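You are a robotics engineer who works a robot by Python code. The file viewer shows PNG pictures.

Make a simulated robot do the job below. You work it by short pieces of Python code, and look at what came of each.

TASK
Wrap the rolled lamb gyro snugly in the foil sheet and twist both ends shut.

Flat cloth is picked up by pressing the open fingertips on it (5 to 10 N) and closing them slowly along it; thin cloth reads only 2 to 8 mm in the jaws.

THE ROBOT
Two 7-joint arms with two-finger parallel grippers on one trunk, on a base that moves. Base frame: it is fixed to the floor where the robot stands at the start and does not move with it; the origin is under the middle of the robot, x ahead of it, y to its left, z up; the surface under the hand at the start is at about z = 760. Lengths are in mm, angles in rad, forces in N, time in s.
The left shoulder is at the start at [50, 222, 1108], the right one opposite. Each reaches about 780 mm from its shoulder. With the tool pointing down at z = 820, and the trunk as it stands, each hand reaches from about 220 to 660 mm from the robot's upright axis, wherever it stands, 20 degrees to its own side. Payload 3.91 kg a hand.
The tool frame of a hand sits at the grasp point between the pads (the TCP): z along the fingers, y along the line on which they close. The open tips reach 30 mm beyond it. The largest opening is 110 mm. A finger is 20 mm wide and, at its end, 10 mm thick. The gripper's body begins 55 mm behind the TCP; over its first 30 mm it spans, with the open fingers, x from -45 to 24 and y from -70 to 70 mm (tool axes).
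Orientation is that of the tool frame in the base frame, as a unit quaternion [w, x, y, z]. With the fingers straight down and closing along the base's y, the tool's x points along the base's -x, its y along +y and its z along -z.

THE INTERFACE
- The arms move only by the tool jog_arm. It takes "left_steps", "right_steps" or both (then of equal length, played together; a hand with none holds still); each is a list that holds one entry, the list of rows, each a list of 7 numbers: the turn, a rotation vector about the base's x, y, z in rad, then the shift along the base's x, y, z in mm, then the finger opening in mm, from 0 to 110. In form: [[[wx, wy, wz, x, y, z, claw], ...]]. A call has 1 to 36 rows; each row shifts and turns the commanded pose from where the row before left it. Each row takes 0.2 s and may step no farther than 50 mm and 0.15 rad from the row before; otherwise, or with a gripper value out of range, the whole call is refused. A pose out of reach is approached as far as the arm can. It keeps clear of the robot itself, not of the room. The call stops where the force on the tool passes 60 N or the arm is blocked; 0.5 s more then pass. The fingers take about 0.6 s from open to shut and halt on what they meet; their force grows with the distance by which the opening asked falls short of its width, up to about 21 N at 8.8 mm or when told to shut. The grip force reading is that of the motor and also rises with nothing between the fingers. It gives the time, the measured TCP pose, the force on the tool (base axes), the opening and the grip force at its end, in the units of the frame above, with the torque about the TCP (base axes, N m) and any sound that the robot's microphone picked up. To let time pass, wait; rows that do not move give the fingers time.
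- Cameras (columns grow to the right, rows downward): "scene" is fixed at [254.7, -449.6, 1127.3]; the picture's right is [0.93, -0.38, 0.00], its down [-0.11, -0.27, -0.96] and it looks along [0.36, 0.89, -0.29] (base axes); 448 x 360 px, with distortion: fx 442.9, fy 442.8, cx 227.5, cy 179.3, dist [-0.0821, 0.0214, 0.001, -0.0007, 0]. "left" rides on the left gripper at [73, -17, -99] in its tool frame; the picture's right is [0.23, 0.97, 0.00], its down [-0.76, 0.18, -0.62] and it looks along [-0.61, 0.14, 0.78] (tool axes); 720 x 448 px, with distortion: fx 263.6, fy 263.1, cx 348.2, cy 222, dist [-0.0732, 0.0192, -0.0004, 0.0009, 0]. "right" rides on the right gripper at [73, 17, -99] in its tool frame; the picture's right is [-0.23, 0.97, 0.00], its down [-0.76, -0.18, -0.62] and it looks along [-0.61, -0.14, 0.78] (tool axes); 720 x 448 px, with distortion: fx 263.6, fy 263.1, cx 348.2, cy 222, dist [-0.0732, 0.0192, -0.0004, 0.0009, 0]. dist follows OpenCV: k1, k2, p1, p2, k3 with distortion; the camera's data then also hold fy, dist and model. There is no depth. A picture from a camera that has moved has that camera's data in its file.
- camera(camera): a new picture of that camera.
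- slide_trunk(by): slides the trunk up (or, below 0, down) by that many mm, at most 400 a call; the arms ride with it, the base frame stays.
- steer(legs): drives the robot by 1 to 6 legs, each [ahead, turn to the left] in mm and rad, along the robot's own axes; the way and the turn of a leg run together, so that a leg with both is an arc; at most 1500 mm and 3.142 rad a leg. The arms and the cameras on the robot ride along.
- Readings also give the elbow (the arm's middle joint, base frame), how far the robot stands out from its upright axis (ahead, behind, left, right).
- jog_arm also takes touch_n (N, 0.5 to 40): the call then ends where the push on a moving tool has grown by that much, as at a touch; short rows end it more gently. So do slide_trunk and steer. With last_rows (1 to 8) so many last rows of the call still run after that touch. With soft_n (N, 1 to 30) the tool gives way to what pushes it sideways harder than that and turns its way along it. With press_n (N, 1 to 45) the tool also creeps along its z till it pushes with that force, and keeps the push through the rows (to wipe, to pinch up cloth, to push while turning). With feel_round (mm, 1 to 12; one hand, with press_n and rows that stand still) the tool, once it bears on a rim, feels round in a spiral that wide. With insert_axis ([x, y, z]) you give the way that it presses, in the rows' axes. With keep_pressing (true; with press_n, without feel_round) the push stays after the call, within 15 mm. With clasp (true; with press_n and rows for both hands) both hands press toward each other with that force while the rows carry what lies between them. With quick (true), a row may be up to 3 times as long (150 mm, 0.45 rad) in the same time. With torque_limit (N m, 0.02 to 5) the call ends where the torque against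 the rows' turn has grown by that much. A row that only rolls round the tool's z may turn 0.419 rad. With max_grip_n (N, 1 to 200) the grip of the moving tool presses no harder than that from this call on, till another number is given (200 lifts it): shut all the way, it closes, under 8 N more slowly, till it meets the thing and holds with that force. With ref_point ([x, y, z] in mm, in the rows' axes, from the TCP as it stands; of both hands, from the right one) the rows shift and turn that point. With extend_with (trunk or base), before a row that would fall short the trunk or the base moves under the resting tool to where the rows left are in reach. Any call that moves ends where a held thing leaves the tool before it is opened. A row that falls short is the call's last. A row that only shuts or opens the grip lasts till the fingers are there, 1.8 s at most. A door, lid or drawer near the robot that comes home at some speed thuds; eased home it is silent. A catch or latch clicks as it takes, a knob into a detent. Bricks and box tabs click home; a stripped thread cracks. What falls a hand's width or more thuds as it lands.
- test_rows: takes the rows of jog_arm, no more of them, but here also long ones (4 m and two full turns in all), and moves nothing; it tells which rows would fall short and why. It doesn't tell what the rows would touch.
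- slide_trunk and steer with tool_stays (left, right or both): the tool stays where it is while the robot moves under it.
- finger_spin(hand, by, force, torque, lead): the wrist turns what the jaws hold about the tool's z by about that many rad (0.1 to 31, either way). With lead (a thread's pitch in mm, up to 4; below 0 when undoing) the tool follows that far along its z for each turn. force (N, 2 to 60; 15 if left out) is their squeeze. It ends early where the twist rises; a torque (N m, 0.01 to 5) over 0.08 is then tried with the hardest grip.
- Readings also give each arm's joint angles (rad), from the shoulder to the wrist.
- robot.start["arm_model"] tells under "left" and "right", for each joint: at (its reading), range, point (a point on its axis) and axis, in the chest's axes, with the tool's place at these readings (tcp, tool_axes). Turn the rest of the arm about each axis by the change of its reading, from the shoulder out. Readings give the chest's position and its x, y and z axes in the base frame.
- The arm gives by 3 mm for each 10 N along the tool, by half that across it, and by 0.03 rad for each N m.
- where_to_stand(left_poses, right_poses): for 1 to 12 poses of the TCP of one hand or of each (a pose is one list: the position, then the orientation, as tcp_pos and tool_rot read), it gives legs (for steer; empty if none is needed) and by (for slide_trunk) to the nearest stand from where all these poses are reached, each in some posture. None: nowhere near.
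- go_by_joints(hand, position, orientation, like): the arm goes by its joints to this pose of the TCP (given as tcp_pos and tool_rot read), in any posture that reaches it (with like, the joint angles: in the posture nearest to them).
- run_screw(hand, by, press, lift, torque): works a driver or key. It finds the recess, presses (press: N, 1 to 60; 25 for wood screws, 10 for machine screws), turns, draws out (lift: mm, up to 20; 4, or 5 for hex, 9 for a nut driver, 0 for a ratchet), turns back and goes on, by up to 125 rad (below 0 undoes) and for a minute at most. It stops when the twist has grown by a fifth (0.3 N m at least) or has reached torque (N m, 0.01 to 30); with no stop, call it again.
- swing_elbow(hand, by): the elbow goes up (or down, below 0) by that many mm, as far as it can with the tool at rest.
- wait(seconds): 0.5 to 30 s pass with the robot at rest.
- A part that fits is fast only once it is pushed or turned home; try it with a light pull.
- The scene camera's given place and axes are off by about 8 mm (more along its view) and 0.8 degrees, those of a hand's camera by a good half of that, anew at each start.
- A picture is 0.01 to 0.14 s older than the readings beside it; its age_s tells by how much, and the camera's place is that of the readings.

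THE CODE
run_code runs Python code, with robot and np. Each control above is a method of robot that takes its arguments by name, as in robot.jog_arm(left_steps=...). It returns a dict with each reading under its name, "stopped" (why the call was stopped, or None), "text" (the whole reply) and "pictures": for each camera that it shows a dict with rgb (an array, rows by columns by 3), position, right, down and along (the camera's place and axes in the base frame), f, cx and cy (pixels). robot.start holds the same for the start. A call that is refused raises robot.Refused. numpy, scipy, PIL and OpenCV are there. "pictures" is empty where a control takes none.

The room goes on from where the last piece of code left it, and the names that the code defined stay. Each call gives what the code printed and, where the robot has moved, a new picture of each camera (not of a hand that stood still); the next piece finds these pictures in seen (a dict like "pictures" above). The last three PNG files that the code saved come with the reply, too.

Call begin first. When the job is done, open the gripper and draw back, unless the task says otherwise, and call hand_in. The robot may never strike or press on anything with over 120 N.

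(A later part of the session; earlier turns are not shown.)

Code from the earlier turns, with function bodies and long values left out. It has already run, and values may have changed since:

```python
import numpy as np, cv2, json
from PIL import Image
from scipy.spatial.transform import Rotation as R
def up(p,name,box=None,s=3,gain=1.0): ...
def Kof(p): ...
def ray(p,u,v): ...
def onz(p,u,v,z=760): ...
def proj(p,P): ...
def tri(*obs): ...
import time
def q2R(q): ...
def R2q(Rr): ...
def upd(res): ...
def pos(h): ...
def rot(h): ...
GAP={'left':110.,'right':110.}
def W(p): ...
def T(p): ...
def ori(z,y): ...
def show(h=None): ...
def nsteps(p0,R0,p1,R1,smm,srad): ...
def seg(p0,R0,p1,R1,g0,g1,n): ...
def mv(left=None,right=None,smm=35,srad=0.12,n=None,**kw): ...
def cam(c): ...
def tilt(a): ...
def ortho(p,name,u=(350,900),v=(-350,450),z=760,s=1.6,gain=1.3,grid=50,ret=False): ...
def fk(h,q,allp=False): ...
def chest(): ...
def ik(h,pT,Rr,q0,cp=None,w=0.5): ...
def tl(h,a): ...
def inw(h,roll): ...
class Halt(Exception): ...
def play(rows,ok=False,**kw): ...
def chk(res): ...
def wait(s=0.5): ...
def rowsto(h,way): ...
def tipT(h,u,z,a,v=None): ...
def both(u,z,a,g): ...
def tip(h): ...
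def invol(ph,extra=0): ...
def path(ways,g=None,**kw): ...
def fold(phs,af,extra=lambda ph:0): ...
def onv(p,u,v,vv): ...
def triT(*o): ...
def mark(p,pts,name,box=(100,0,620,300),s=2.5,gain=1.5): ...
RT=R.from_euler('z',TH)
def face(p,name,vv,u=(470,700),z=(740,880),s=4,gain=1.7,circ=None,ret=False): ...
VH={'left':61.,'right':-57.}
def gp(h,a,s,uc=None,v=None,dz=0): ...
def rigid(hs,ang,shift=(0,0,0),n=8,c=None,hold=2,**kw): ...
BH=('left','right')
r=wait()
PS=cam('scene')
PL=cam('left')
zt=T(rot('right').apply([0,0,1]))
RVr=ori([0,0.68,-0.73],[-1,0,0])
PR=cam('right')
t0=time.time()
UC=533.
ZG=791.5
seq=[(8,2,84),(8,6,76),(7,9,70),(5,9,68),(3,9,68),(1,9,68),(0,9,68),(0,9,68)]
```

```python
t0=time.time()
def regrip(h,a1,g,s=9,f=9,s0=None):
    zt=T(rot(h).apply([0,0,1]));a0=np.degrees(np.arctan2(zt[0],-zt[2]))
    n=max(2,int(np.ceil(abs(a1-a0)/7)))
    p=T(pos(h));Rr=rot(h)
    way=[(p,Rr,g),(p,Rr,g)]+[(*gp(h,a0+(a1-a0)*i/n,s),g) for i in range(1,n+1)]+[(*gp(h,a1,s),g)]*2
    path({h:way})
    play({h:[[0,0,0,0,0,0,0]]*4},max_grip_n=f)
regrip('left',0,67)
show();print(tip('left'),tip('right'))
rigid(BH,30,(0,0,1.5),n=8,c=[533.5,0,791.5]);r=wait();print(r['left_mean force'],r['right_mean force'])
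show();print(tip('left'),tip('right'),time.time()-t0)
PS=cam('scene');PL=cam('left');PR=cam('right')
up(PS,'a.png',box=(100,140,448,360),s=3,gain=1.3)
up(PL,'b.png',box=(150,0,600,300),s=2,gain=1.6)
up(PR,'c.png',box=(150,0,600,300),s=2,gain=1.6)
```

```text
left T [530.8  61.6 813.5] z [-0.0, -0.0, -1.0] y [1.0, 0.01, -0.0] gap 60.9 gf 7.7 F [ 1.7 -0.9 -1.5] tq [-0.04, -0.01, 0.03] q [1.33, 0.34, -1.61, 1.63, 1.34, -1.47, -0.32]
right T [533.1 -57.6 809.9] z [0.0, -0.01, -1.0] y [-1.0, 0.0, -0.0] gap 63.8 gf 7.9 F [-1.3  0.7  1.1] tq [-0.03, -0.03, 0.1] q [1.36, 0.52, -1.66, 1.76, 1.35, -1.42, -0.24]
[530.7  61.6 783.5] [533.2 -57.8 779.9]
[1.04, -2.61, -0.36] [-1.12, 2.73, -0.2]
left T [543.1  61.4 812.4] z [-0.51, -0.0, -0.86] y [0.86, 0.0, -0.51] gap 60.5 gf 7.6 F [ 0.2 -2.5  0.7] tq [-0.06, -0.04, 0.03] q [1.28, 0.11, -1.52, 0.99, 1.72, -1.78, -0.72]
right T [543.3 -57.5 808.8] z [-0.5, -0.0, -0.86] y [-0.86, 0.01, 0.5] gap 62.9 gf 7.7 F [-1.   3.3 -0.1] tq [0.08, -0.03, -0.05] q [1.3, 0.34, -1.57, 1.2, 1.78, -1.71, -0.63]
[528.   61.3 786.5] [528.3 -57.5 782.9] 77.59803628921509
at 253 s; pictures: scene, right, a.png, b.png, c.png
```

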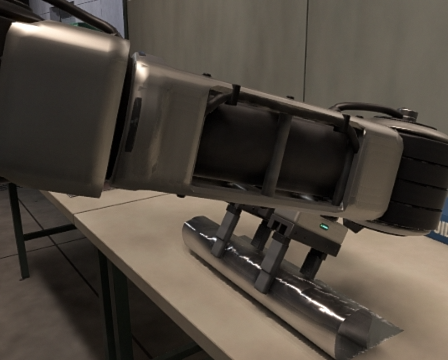

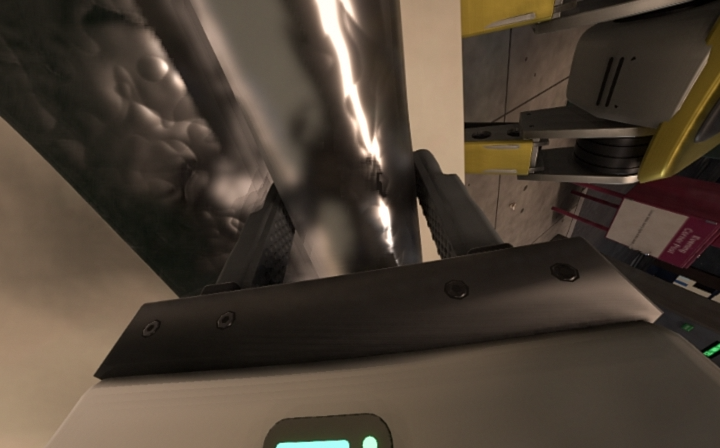

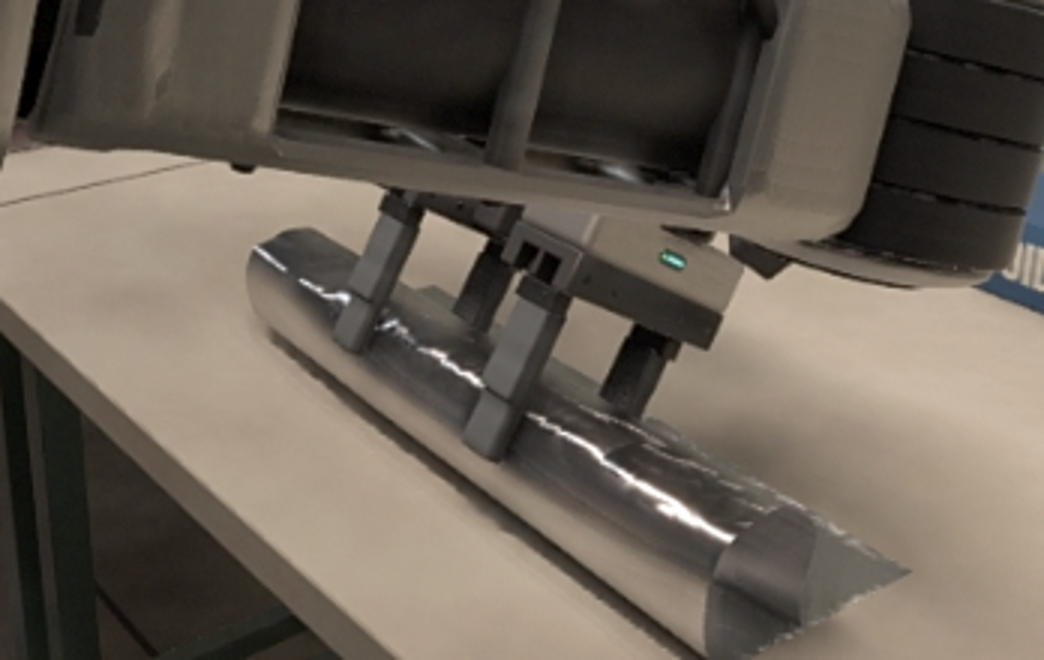

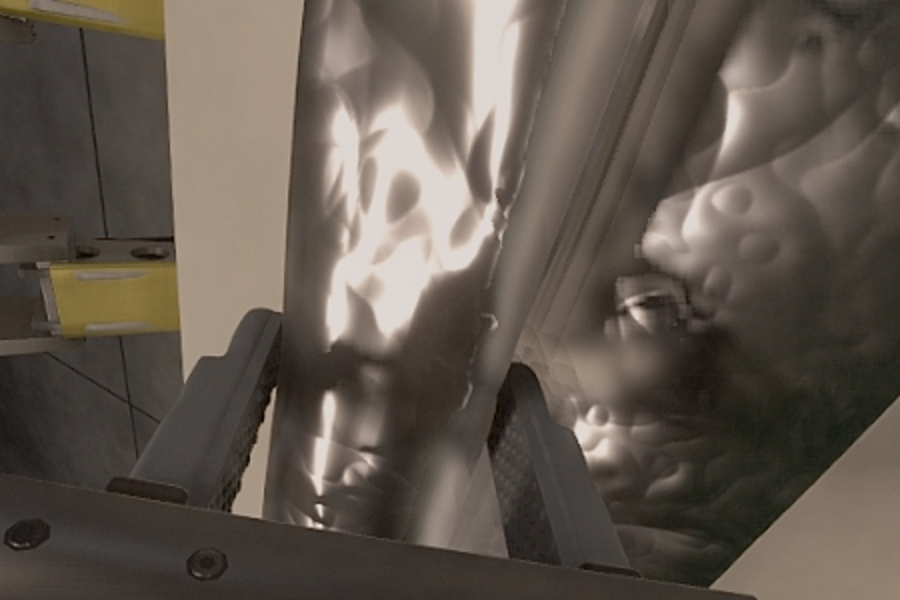

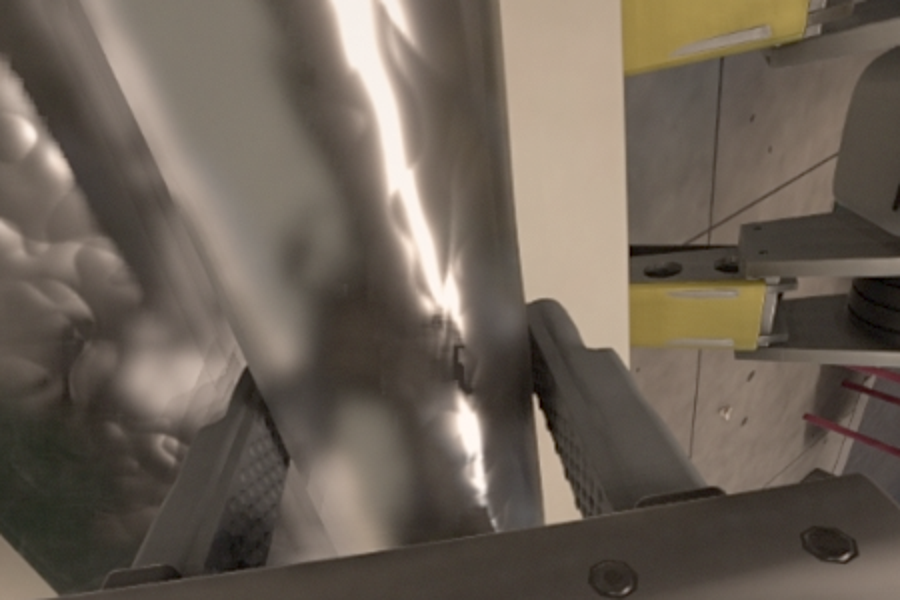

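```python
t0=time.time()
def regrip(h,a1,g,s=9,f=9):
    zt=T(rot(h).apply([0,0,1]));a0=np.degrees(np.arctan2(zt[0],-zt[2]))
    n=max(2,int(np.ceil(abs(a1-a0)/7)))
    p=T(pos(h));Rr=rot(h)
    way=[(p,Rr,g),(p+[0,0,1],Rr,g)]+[(*gp(h,a0+(a1-a0)*i/n,s if i>1 else s-2),g) for i in range(1,n+1)]+[(*gp(h,a1,s),g)]*2
    path({h:way})
    play({h:[[0,0,0,0,0,0,0]]*4},max_grip_n=f)
UC=533.3;ZG=791.5
regrip('right',0,69);regrip('left',0,67)
show();print(tip('left'),tip('right'))
rigid(BH,30,(0,0,1.0),n=8,c=[UC,0,791.5]);r=wait();print(r['left_mean force'],r['right_mean force'])
show();print(tip('left'),tip('right'),time.time()-t0)
PS=cam('scene');PL=cam('left');PR=cam('right')
up(PS,'a.png',box=(100,140,448,360),s=3,gain=1.3)
Image.fromarray(np.hstack([PL['rgb'][:300,150:600],PR['rgb'][:300,150:600]])).resize((1350,450)).save('b.png')
```

```text
left T [531.3  60.5 812.4] z [0.0, 0.0, -1.0] y [1.0, 0.0, 0.0] gap 61.0 gf 7.9 F [ 0.7 -0.   0.5] tq [-0.03, -0.04, -0.03] q [1.33, 0.33, -1.61, 1.63, 1.34, -1.47, -0.32]
right T [534.2 -57.3 812.8] z [0.01, -0.0, -1.0] y [-1.0, -0.0, -0.01] gap 62.7 gf 8.1 F [-0.7  0.4  0.1] tq [0.0, 0.04, 0.09] q [1.37, 0.52, -1.66, 1.76, 1.36, -1.42, -0.24]
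[531.4  60.6 782.4] [534.4 -57.5 782.8]
[-0.46, -0.1, 0.26] [0.31, 0.3, -0.06]
left T [543.2  61.1 809.9] z [-0.5, 0.0, -0.87] y [0.87, 0.0, -0.5] gap 61.0 gf 8.8 F [-0.3 -0.1  0.2] tq [0.02, 0.01, 0.03] q [1.29, 0.1, -1.55, 1.0, 1.73, -1.77, -0.71]
right T [545.7 -56.8 811.5] z [-0.5, -0.0, -0.87] y [-0.87, 0.0, 0.5] gap 63.4 gf 8.6 F [ 0.2  0.4 -0.1] tq [-0.03, -0.02, -0.02] q [1.31, 0.34, -1.58, 1.21, 1.78, -1.71, -0.63]
[528.2  61.1 783.9] [530.8 -57.  785.5] 114.18568849563599
at 263 s; pictures: scene, a.png, b.png
```

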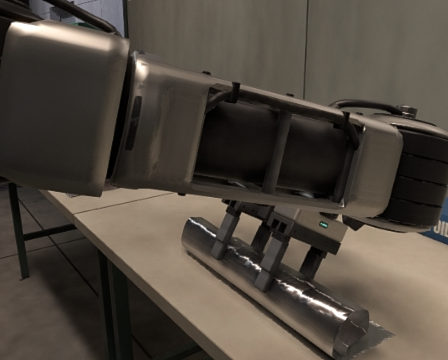

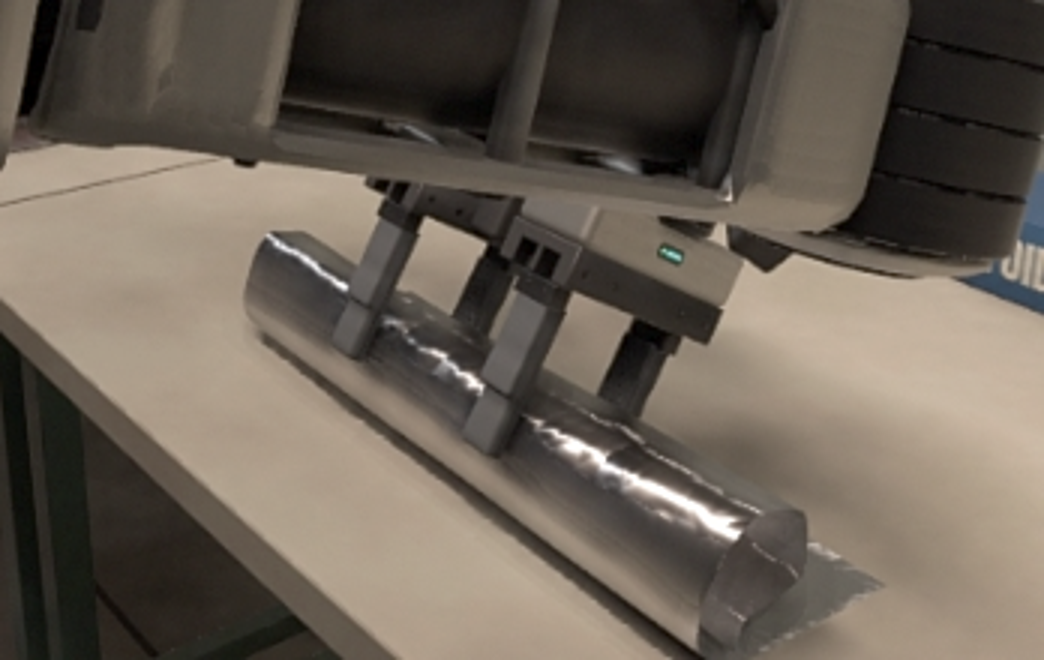

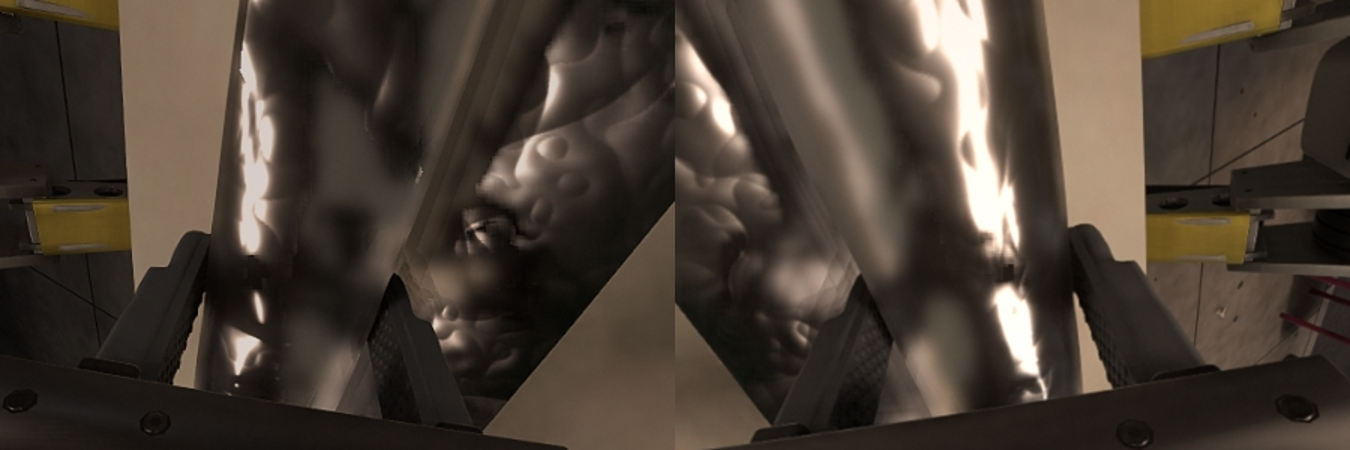

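```python
t0=time.time()
def leave(h,g=70):
    s=1 if h=='left' else -1
    p=T(pos(h));Rr=rot(h);zt=T(Rr.apply([0,0,1]))
    path({h:[(p,Rr,g),(p+[0,0,1],Rr,g),(p-zt*5+[0,0,1],Rr,g),(p-zt*14,Rr,g+6),(p-zt*30,Rr,g+16),(p-zt*50+[0,5*s,0],Rr,g+24),(p-zt*70+[0,20*s,0],Rr,g+24)]})
def endview(h,u=545,d=270,z=835):
    s=1 if h=='left' else -1
    mv(**{h:([u+10,s*185,905],ori([0,-s*0.25,-1],[s,0,0]),110)},smm=40,srad=0.14)
    mv(**{h:([u,s*d,z],ori([0,-s*0.68,-0.73],[s,0,0]),110)},smm=40,srad=0.14);wait()
leave('left');endview('left',u=550)
show();print(time.time()-t0)
PL=cam('left')
Image.fromarray(np.vstack([face(PL,'',188,u=(470,660),circ=(533,791,31),s=5,z=(745,845),ret=True),face(PL,'',86,u=(470,660),circ=(533,791,31),s=5,z=(745,845),ret=True)])).save('b.png')
up(cam('scene'),'a.png',box=(100,140,448,360),s=3,gain=1.3)
```

```text
left T [546.5 272.3 835.3] z [-0.0, -0.68, -0.74] y [1.0, 0.0, -0.01] gap 110.0 gf 0.1 F [ 0.4 -0.6  0.1] tq [-0.03, -0.01, 0.03] q [1.02, 1.06, -1.23, 1.52, 2.05, -1.2, -1.39]
right T [545.7 -56.8 811.3] z [-0.49, -0.0, -0.87] y [-0.87, 0.0, 0.49] gap 63.0 gf 8.9 F [ 0.9 -0.3 -0.7] tq [0.02, 0.01, -0.01] q [1.32, 0.34, -1.6, 1.21, 1.8, -1.7, -0.63]
36.648886919021606
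at 268 s; pictures: scene, left, b.png, a.png
```

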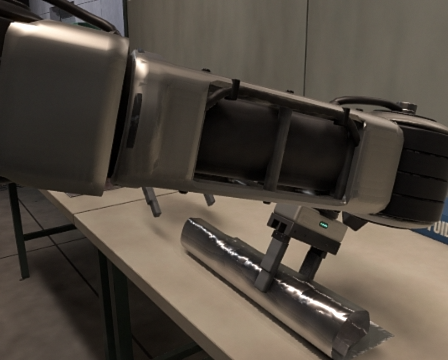

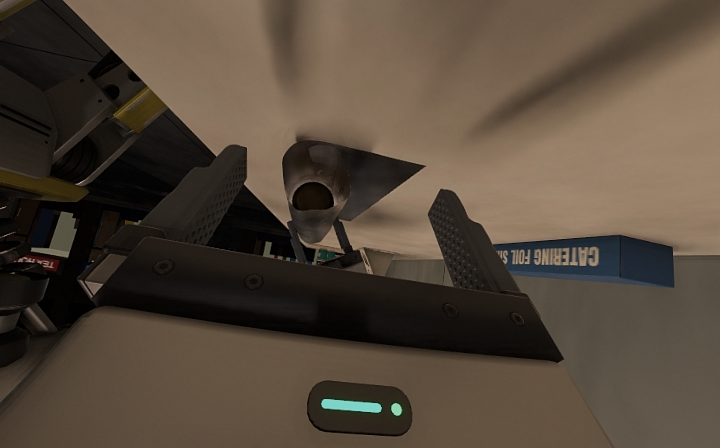

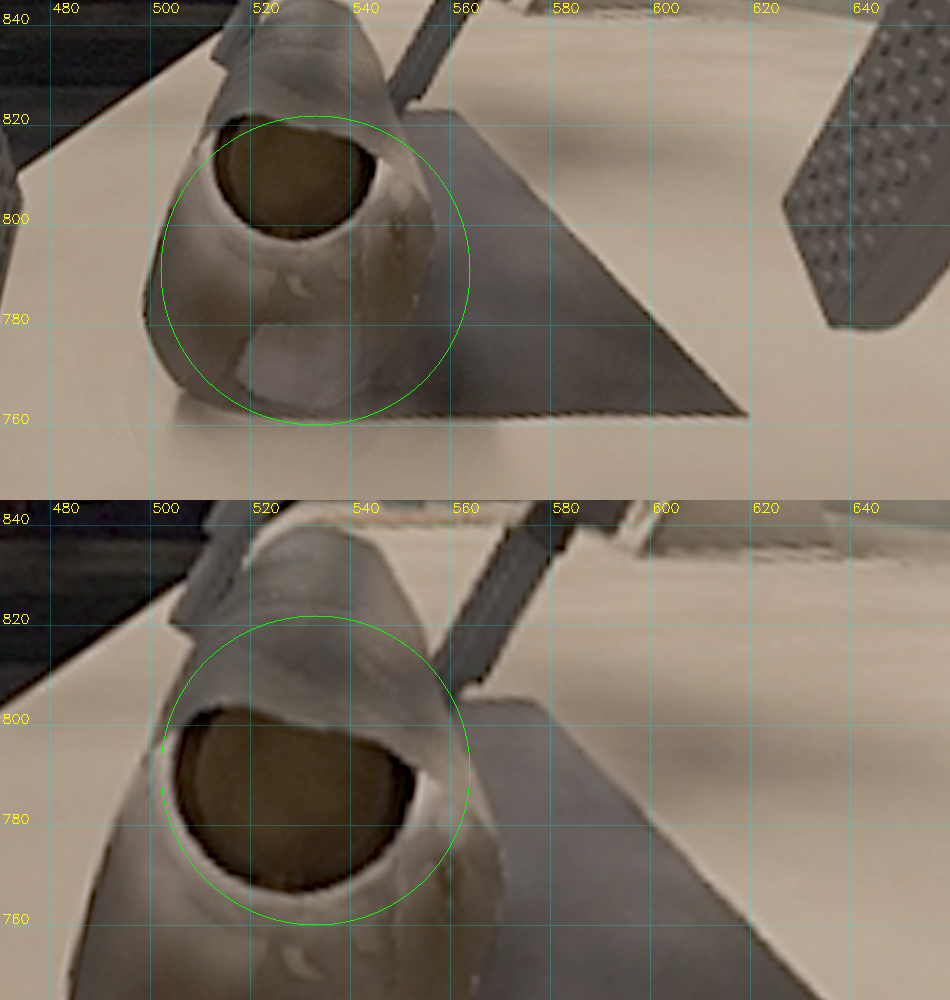

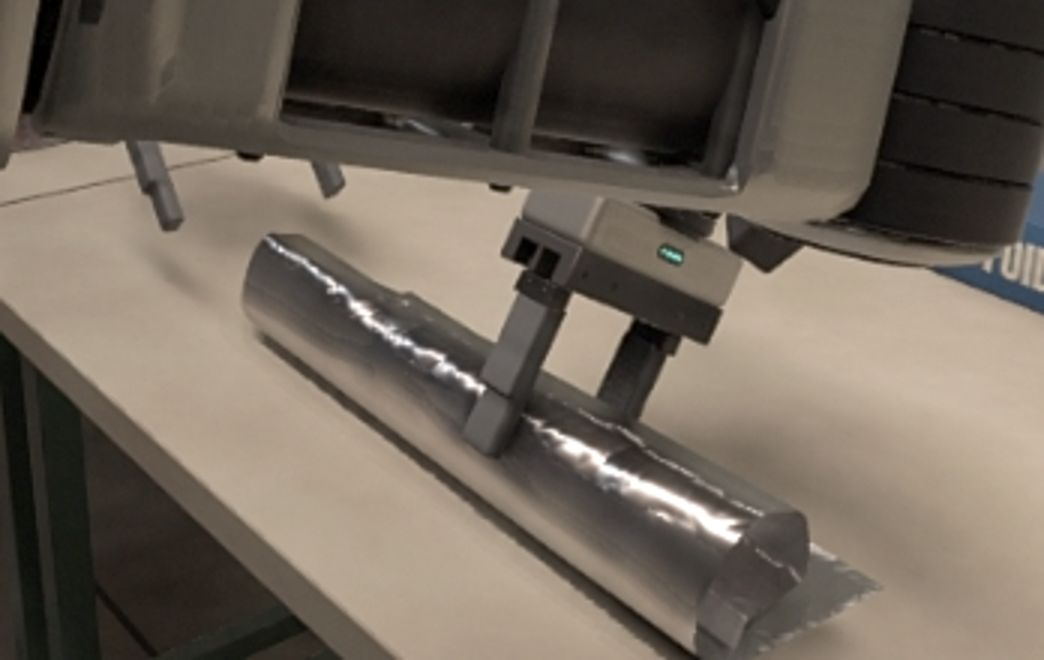

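```python
t0=time.time()
UH={'left':531.5,'right':534.5};ZG=791.5
def gp(h,a,s,uc=None,v=None,dz=0):
    ar=np.radians(a);uc=UH[h] if uc is None else uc
    return tipT(h,uc+s*np.sin(ar),ZG+dz-s*np.cos(ar),a,VH[h] if v is None else v),tl(h,a)
def enter(h,a,g=69,s=8,f=9):
    sg=1 if h=='left' else -1
    mv(**{h:([530,sg*200,905],ori([0.1,-sg*0.3,-1],[sg,0,0]),96)},smm=40,srad=0.14)
    mv(**{h:(*gp(h,a,-75),92)},smm=40,srad=0.14);wait()
    path({h:[(*gp(h,a,ss),gg) for ss,gg in((-55,90),(-35,88),(-18,84),(-6,78),(2,g+3),(s,g),(s,g),(s,g))]})
    play({h:[[0,0,0,0,0,0,0]]*4},max_grip_n=f)
enter('left',22,68)
regrip('right',22,69,s=8)
show();print(tip('left'),tip('right'))
rigid(BH,52,(0,0,1.0),n=11,c=[533,0,791.5]);r=wait();print(r['left_mean force'],r['right_mean force'])
show();print(tip('left'),tip('right'),time.time()-t0)
PS=cam('scene');PL=cam('left');PR=cam('right')
up(PS,'a.png',box=(100,140,448,360),s=3,gain=1.3)
Image.fromarray(np.hstack([PL['rgb'][:300,150:600],PR['rgb'][:300,150:600]])).resize((1350,450)).save('b.png')
```

```text
left T [523.4  60.8 807.1] z [0.37, -0.0, -0.93] y [0.93, 0.0, 0.37] gap 61.8 gf 8.4 F [ 0.5  0.  -0.2] tq [-0.01, 0.02, -0.01] q [1.27, 0.4, -1.68, 1.91, 0.85, -1.43, -0.03]
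right T [525.7 -59.2 812.3] z [0.37, -0.0, -0.93] y [-0.93, -0.0, -0.37] gap 64.4 gf 8.3 F [ 0.2 -0.4  0.1] tq [-0.02, -0.02, 0.04] q [1.37, 0.57, -1.78, 2.05, 0.88, -1.39, 0.09]
[534.6  60.8 779.2] [536.9 -59.2 784.5]
[2.98, -1.46, -2.75] [-2.9, 1.38, -0.14]
left T [539.   61.8 809.8] z [-0.5, -0.0, -0.87] y [0.87, 0.0, -0.5] gap 61.3 gf 8.4 F [ 2.1 -1.1 -3.3] tq [0.04, -0.03, 0.13] q [1.26, 0.12, -1.5, 1.02, 1.69, -1.78, -0.7]
right T [543.  -57.1 810.7] z [-0.51, 0.01, -0.86] y [-0.86, -0.01, 0.5] gap 64.3 gf 8.9 F [-2.7  2.2 -0.5] tq [0.12, 0.09, 0.15] q [1.32, 0.34, -1.61, 1.2, 1.82, -1.68, -0.65]
[524.   61.7 783.8] [527.8 -56.8 784.8] 166.16391921043396
at 282 s; pictures: scene, left, a.png, b.png
```

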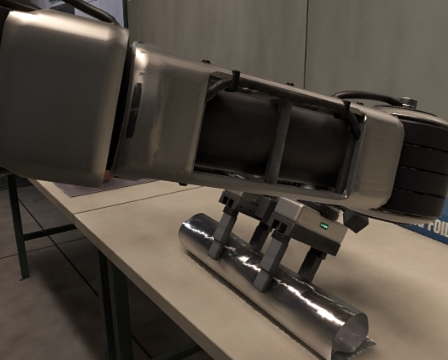

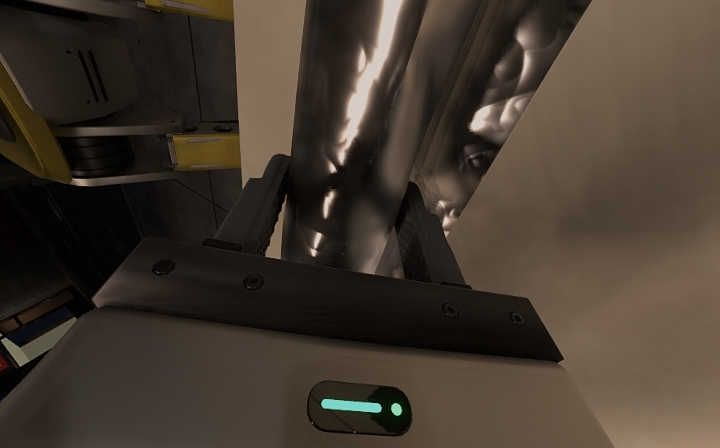

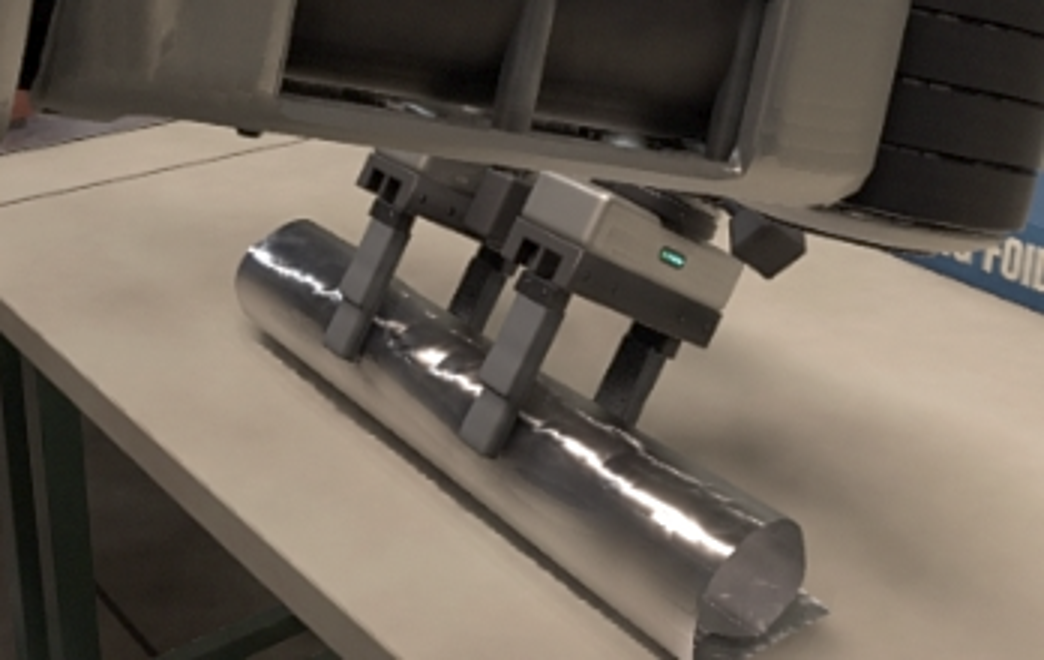

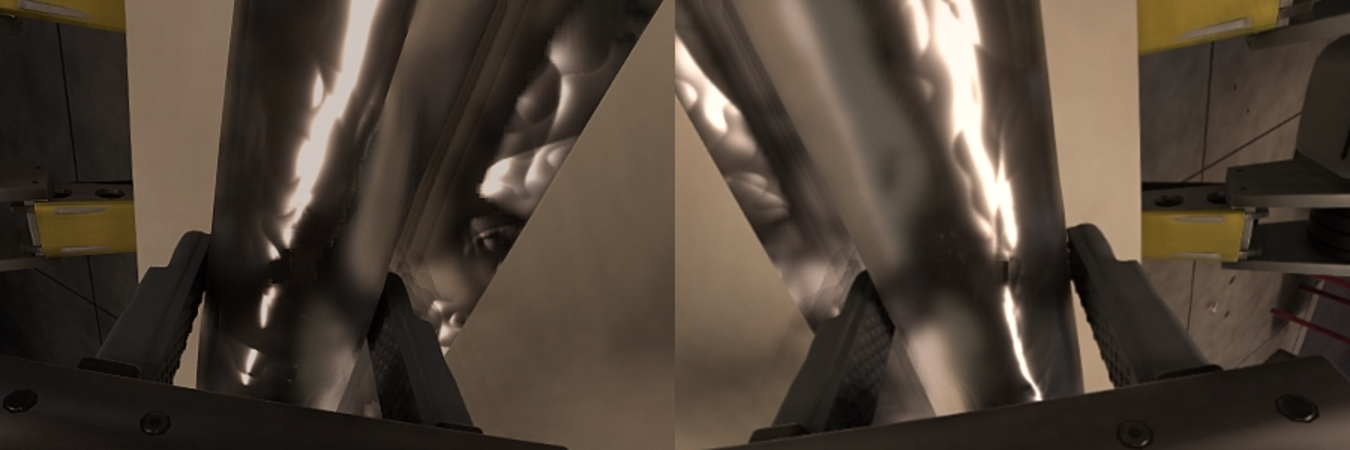

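```python
t0=time.time()
def fix(h,tgt,g=None,tol=1.2):
    if np.linalg.norm(T(pos(h))-tgt[0])>tol:
        gg=GAP[h] if g is None else g
        path({h:[(*tgt,gg)]*2})
def regrip(h,a1,g,s=8,f=9):
    zt=T(rot(h).apply([0,0,1]));a0=np.degrees(np.arctan2(zt[0],-zt[2]))
    n=max(2,int(np.ceil(abs(a1-a0)/7)))
    p=T(pos(h));Rr=rot(h)
    way=[(p,Rr,g),(p+[0,0,1],Rr,g)]+[(*gp(h,a0+(a1-a0)*i/n,s if i>1 else s-1),g) for i in range(1,n+1)]+[(*gp(h,a1,s),g)]*2
    path({h:way});fix(h,gp(h,a1,s))
    play({h:[[0,0,0,0,0,0,0]]*4},max_grip_n=f)
UH={'left':530.5,'right':532.}
mv(left=(T(pos('left'))+[0,0,-2],None,0),n=2)
regrip('right',24,68.5);regrip('left',24,66.5)
show();print(tip('left'),tip('right'))
rigid(BH,53,(0,0,0.5),n=11,c=[531.3,0,791.5]);r=wait();print(r['left_mean force'],r['right_mean force'])
show();print(tip('left'),tip('right'),time.time()-t0)
PS=cam('scene');PL=cam('left');PR=cam('right')
up(PS,'a.png',box=(100,140,448,360),s=3,gain=1.3)
Image.fromarray(np.hstack([PL['rgb'][:300,150:600],PR['rgb'][:300,150:600]])).resize((1350,450)).save('b.png')
```

```text
left T [522.5  61.7 811.6] z [0.41, 0.0, -0.91] y [0.91, -0.0, 0.41] gap 61.2 gf 8.6 F [-0.7 -0.4  0. ] tq [0.05, 0.06, -0.07] q [1.3, 0.39, -1.72, 1.94, 0.81, -1.43, 0.02]
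right T [523.4 -57.  812.2] z [0.41, 0.0, -0.91] y [-0.91, 0.0, -0.41] gap 64.3 gf 7.5 F [ 1.7  0.1 -0.2] tq [0.04, -0.05, -0.1] q [1.39, 0.55, -1.83, 2.06, 0.83, -1.38, 0.15]
[534.8  61.8 784.2] [535.6 -57.  784.8]
[0.17, 0.68, -1.59] [0.32, -0.01, 2.51]
left T [540.1  60.2 808.7] z [-0.48, 0.0, -0.88] y [0.88, 0.0, -0.48] gap 60.7 gf 7.7 F [-0.   0.5 -2.4] tq [-0.01, -0.04, 0.0] q [1.26, 0.12, -1.51, 1.03, 1.67, -1.77, -0.7]
right T [542.5 -55.8 808.8] z [-0.48, 0.01, -0.87] y [-0.87, -0.01, 0.48] gap 62.7 gf 8.2 F [ 0.3 -1.4  2.5] tq [0.0, -0.03, 0.02] q [1.31, 0.35, -1.61, 1.23, 1.8, -1.66, -0.63]
[525.7  60.4 782.4] [528.  -55.6 782.6] 203.1931128501892
at 295 s; pictures: scene, a.png, b.png
```

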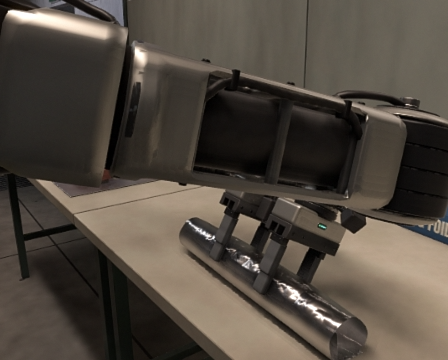

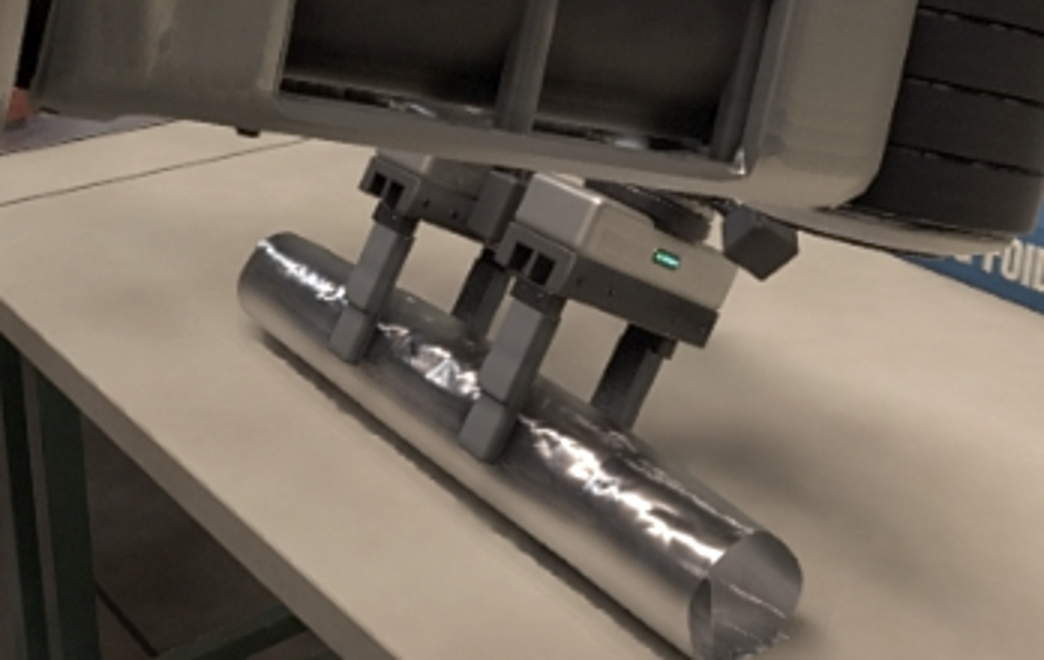

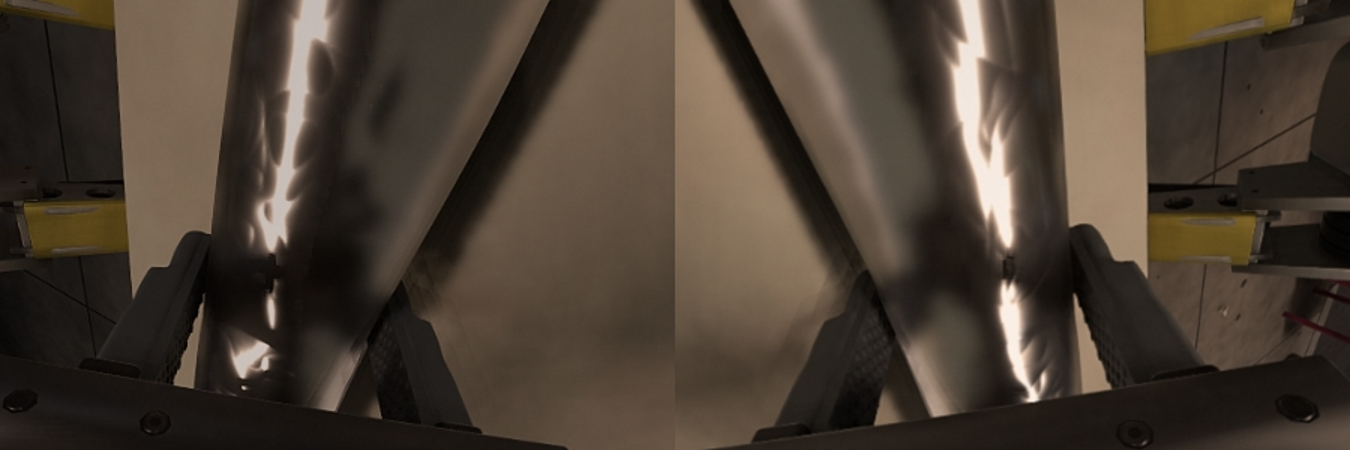

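```python
t0=time.time()
UH={'left':530.,'right':532.};ZG=791.3
regrip('right',24,68);regrip('left',24,66)
show();print(tip('left'),tip('right'))
rigid(BH,53,(0,0,0.8),n=11,c=[531.,0,791.3]);r=wait();print(r['left_mean force'],r['right_mean force'])
show();print(tip('left'),tip('right'),time.time()-t0)
PS=cam('scene');PL=cam('left');PR=cam('right')
up(PS,'a.png',box=(100,140,448,360),s=3,gain=1.3)
Image.fromarray(np.hstack([PL['rgb'][:300,150:600],PR['rgb'][:300,150:600]])).resize((1350,450)).save('b.png')
```

```text
left T [521.2  62.1 811.6] z [0.41, 0.0, -0.91] y [0.91, -0.0, 0.41] gap 60.8 gf 7.5 F [-0.3  0.2  0.9] tq [-0.01, -0.04, 0.01] q [1.32, 0.39, -1.73, 1.96, 0.82, -1.43, 0.04]
right T [522.7 -57.4 811.2] z [0.41, -0.0, -0.91] y [-0.91, -0.0, -0.41] gap 63.4 gf 7.7 F [0.5 0.4 1. ] tq [-0.06, -0.01, 0.02] q [1.42, 0.55, -1.85, 2.07, 0.84, -1.37, 0.16]
[533.6  62.1 784.3] [534.9 -57.5 783.8]
[1.79, -2.98, -1.53] [-1.53, 2.97, -1.08]
left T [539.6  61.9 811.6] z [-0.48, -0.0, -0.88] y [0.88, 0.0, -0.48] gap 61.9 gf 10.1 F [ 0.7 -3.2 -2.2] tq [0.01, -0.02, 0.08] q [1.29, 0.13, -1.54, 1.04, 1.71, -1.75, -0.69]
right T [540.  -57.1 808.9] z [-0.48, 0.0, -0.88] y [-0.88, -0.01, 0.48] gap 63.9 gf 8.6 F [-0.6  3.  -1. ] tq [0.07, 0.01, -0.02] q [1.35, 0.35, -1.66, 1.24, 1.84, -1.64, -0.63]
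[525.2  61.7 785.3] [525.6 -57.1 782.6] 183.83620047569275
at 308 s; pictures: scene, a.png, b.png
```

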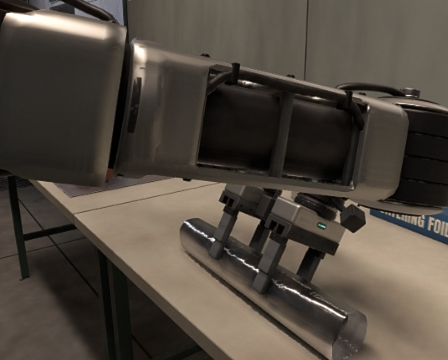

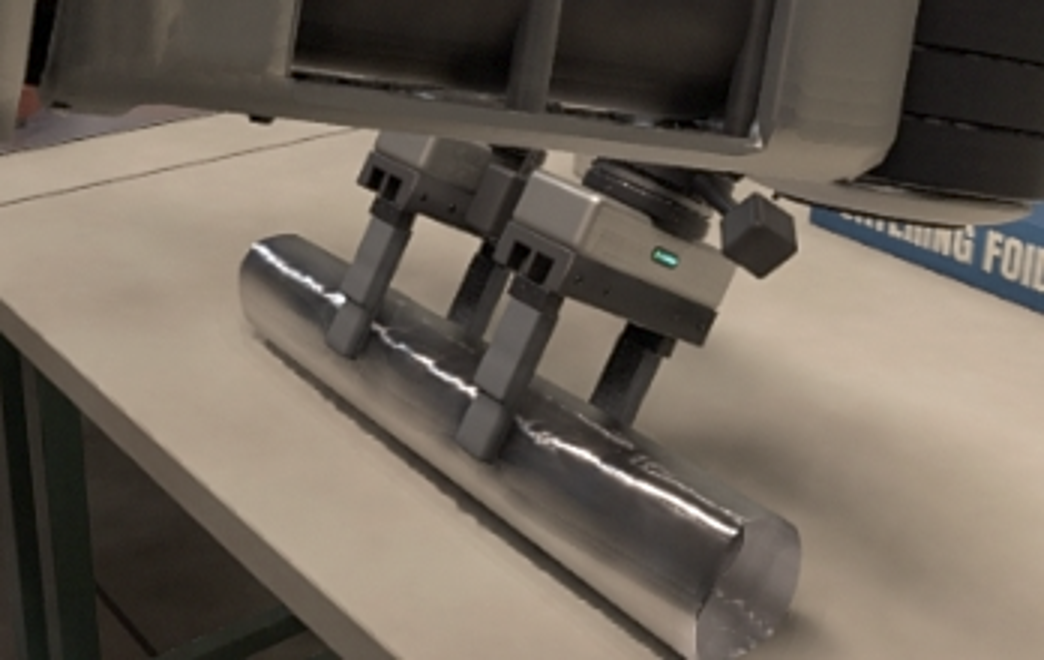

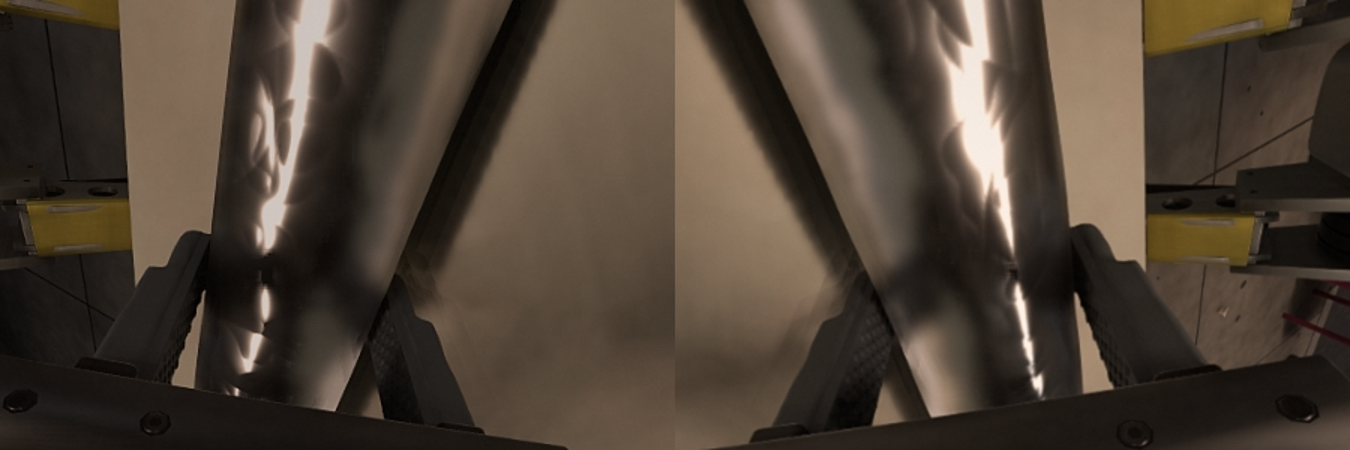

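```python
t0=time.time()
UH={'left':529.5,'right':530.5};ZG=791.3
regrip('right',26,68);regrip('left',26,66)
show();print(tip('left'),tip('right'))
rigid(BH,42,(0,0,0.8),n=9,c=[530.,0,791.3]);r=wait();print(r['left_mean force'],r['right_mean force'])
show();print(tip('left'),tip('right'),time.time()-t0)
PS=cam('scene');PL=cam('left');PR=cam('right')
up(PS,'a.png',box=(160,200,400,360),s=5,gain=1.4)
Image.fromarray(np.hstack([PL['rgb'][:300,150:600],PR['rgb'][:300,150:600]])).resize((1350,450)).save('b.png')
```

```text
left T [520.3  61.4 809.4] z [0.44, 0.0, -0.9] y [0.9, 0.0, 0.44] gap 61.9 gf 7.3 F [ 0.8 -0.1  0. ] tq [0.01, 0.01, 0.02] q [1.34, 0.39, -1.78, 1.98, 0.79, -1.41, 0.09]
right T [520.6 -57.6 811.8] z [0.44, 0.0, -0.9] y [-0.9, 0.0, -0.44] gap 64.3 gf 7.2 F [-1.4 -0.5 -0.6] tq [-0.03, -0.02, 0.08] q [1.44, 0.55, -1.88, 2.1, 0.8, -1.38, 0.21]
[533.6  61.4 782.5] [533.8 -57.5 784.9]
[0.38, 2.34, -2.15] [0.14, -2.83, 2.35]
left T [533.3  61.6 811.4] z [-0.27, -0.0, -0.96] y [0.96, 0.01, -0.27] gap 61.0 gf 8.5 F [-0.1  2.4 -2.9] tq [0.07, 0.06, 0.02] q [1.32, 0.25, -1.59, 1.36, 1.59, -1.58, -0.51]
right T [536.3 -57.  811.7] z [-0.28, 0.01, -0.96] y [-0.96, -0.01, 0.28] gap 63.2 gf 7.4 F [-0.2 -3.4  3.1] tq [-0.07, -0.07, 0.04] q [1.4, 0.45, -1.7, 1.51, 1.69, -1.47, -0.47]
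[525.1  61.6 782.5] [527.9 -56.8 782.9] 151.0962791442871
at 320 s; pictures: scene, right, left, a.png, b.png
```

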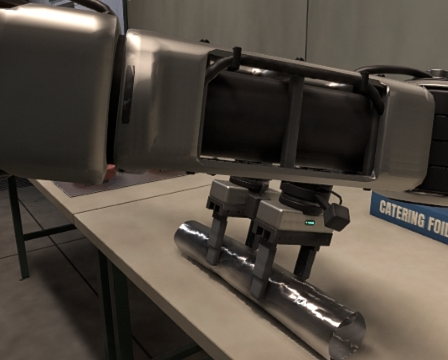

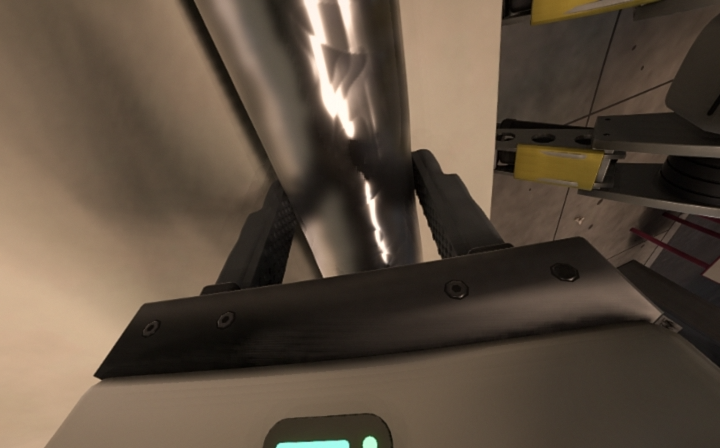

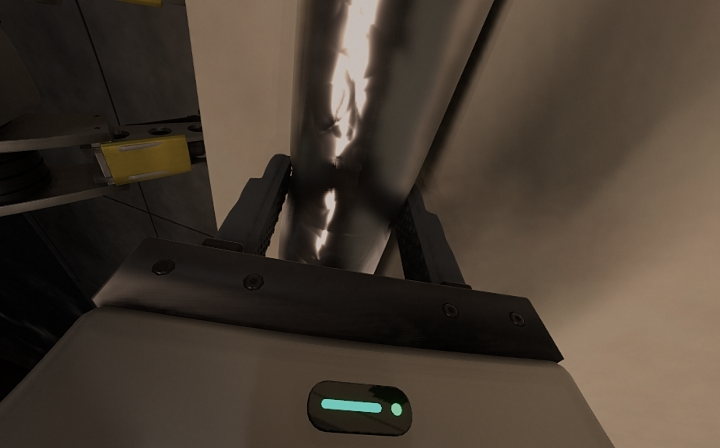

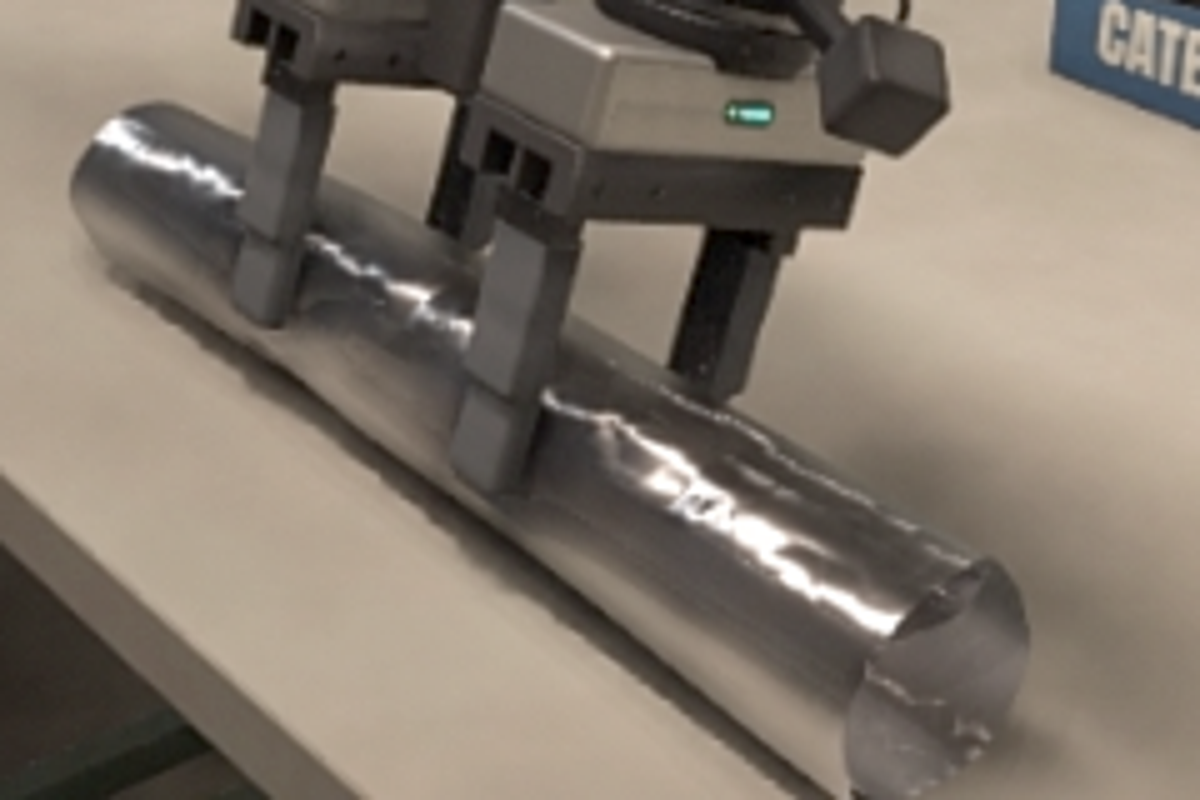

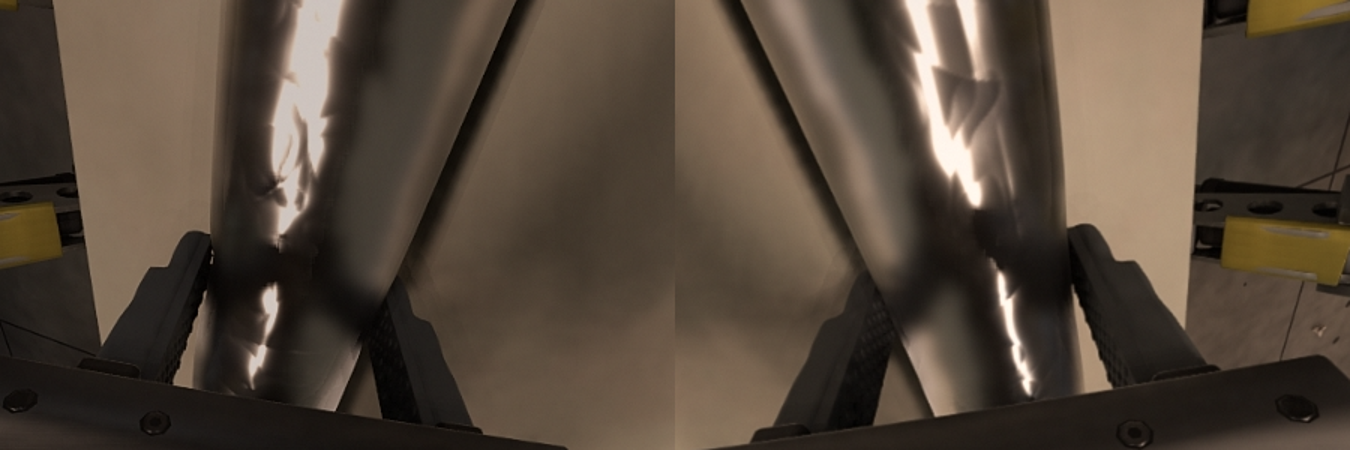

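```python
t0=time.time()
UH={'left':528.5,'right':530.};ZG=791.3
regrip('left',26,66,f=11)
leave('right',70);endview('right',u=535,d=275,z=828)
show();print(time.time()-t0)
PR=cam('right')
Image.fromarray(np.vstack([face(PR,'',-190,u=(460,610),circ=(530,791,31),s=5,z=(745,845),ret=True),face(PR,'',-78,u=(460,610),circ=(530,791,31),s=5,z=(745,845),ret=True)])).save('b.png')
```

```text
left T [517.8  63.  811.1] z [0.43, -0.01, -0.9] y [0.9, -0.0, 0.43] gap 61.9 gf 9.4 F [-0.4 -0.2  0.2] tq [0.01, 0.03, 0.01] q [1.35, 0.4, -1.79, 1.97, 0.8, -1.39, 0.08]
right T [ 538.4 -273.4  827.8] z [0.0, 0.68, -0.73] y [-1.0, -0.0, -0.0] gap 109.7 gf 0.0 F [-0.3  0.1 -0.3] tq [-0.02, -0.01, -0.01] q [1.1, 1.3, -1.47, 1.62, 2.24, -1.05, -1.53]
88.68802857398987
at 329 s; pictures: scene, right, left, b.png
```

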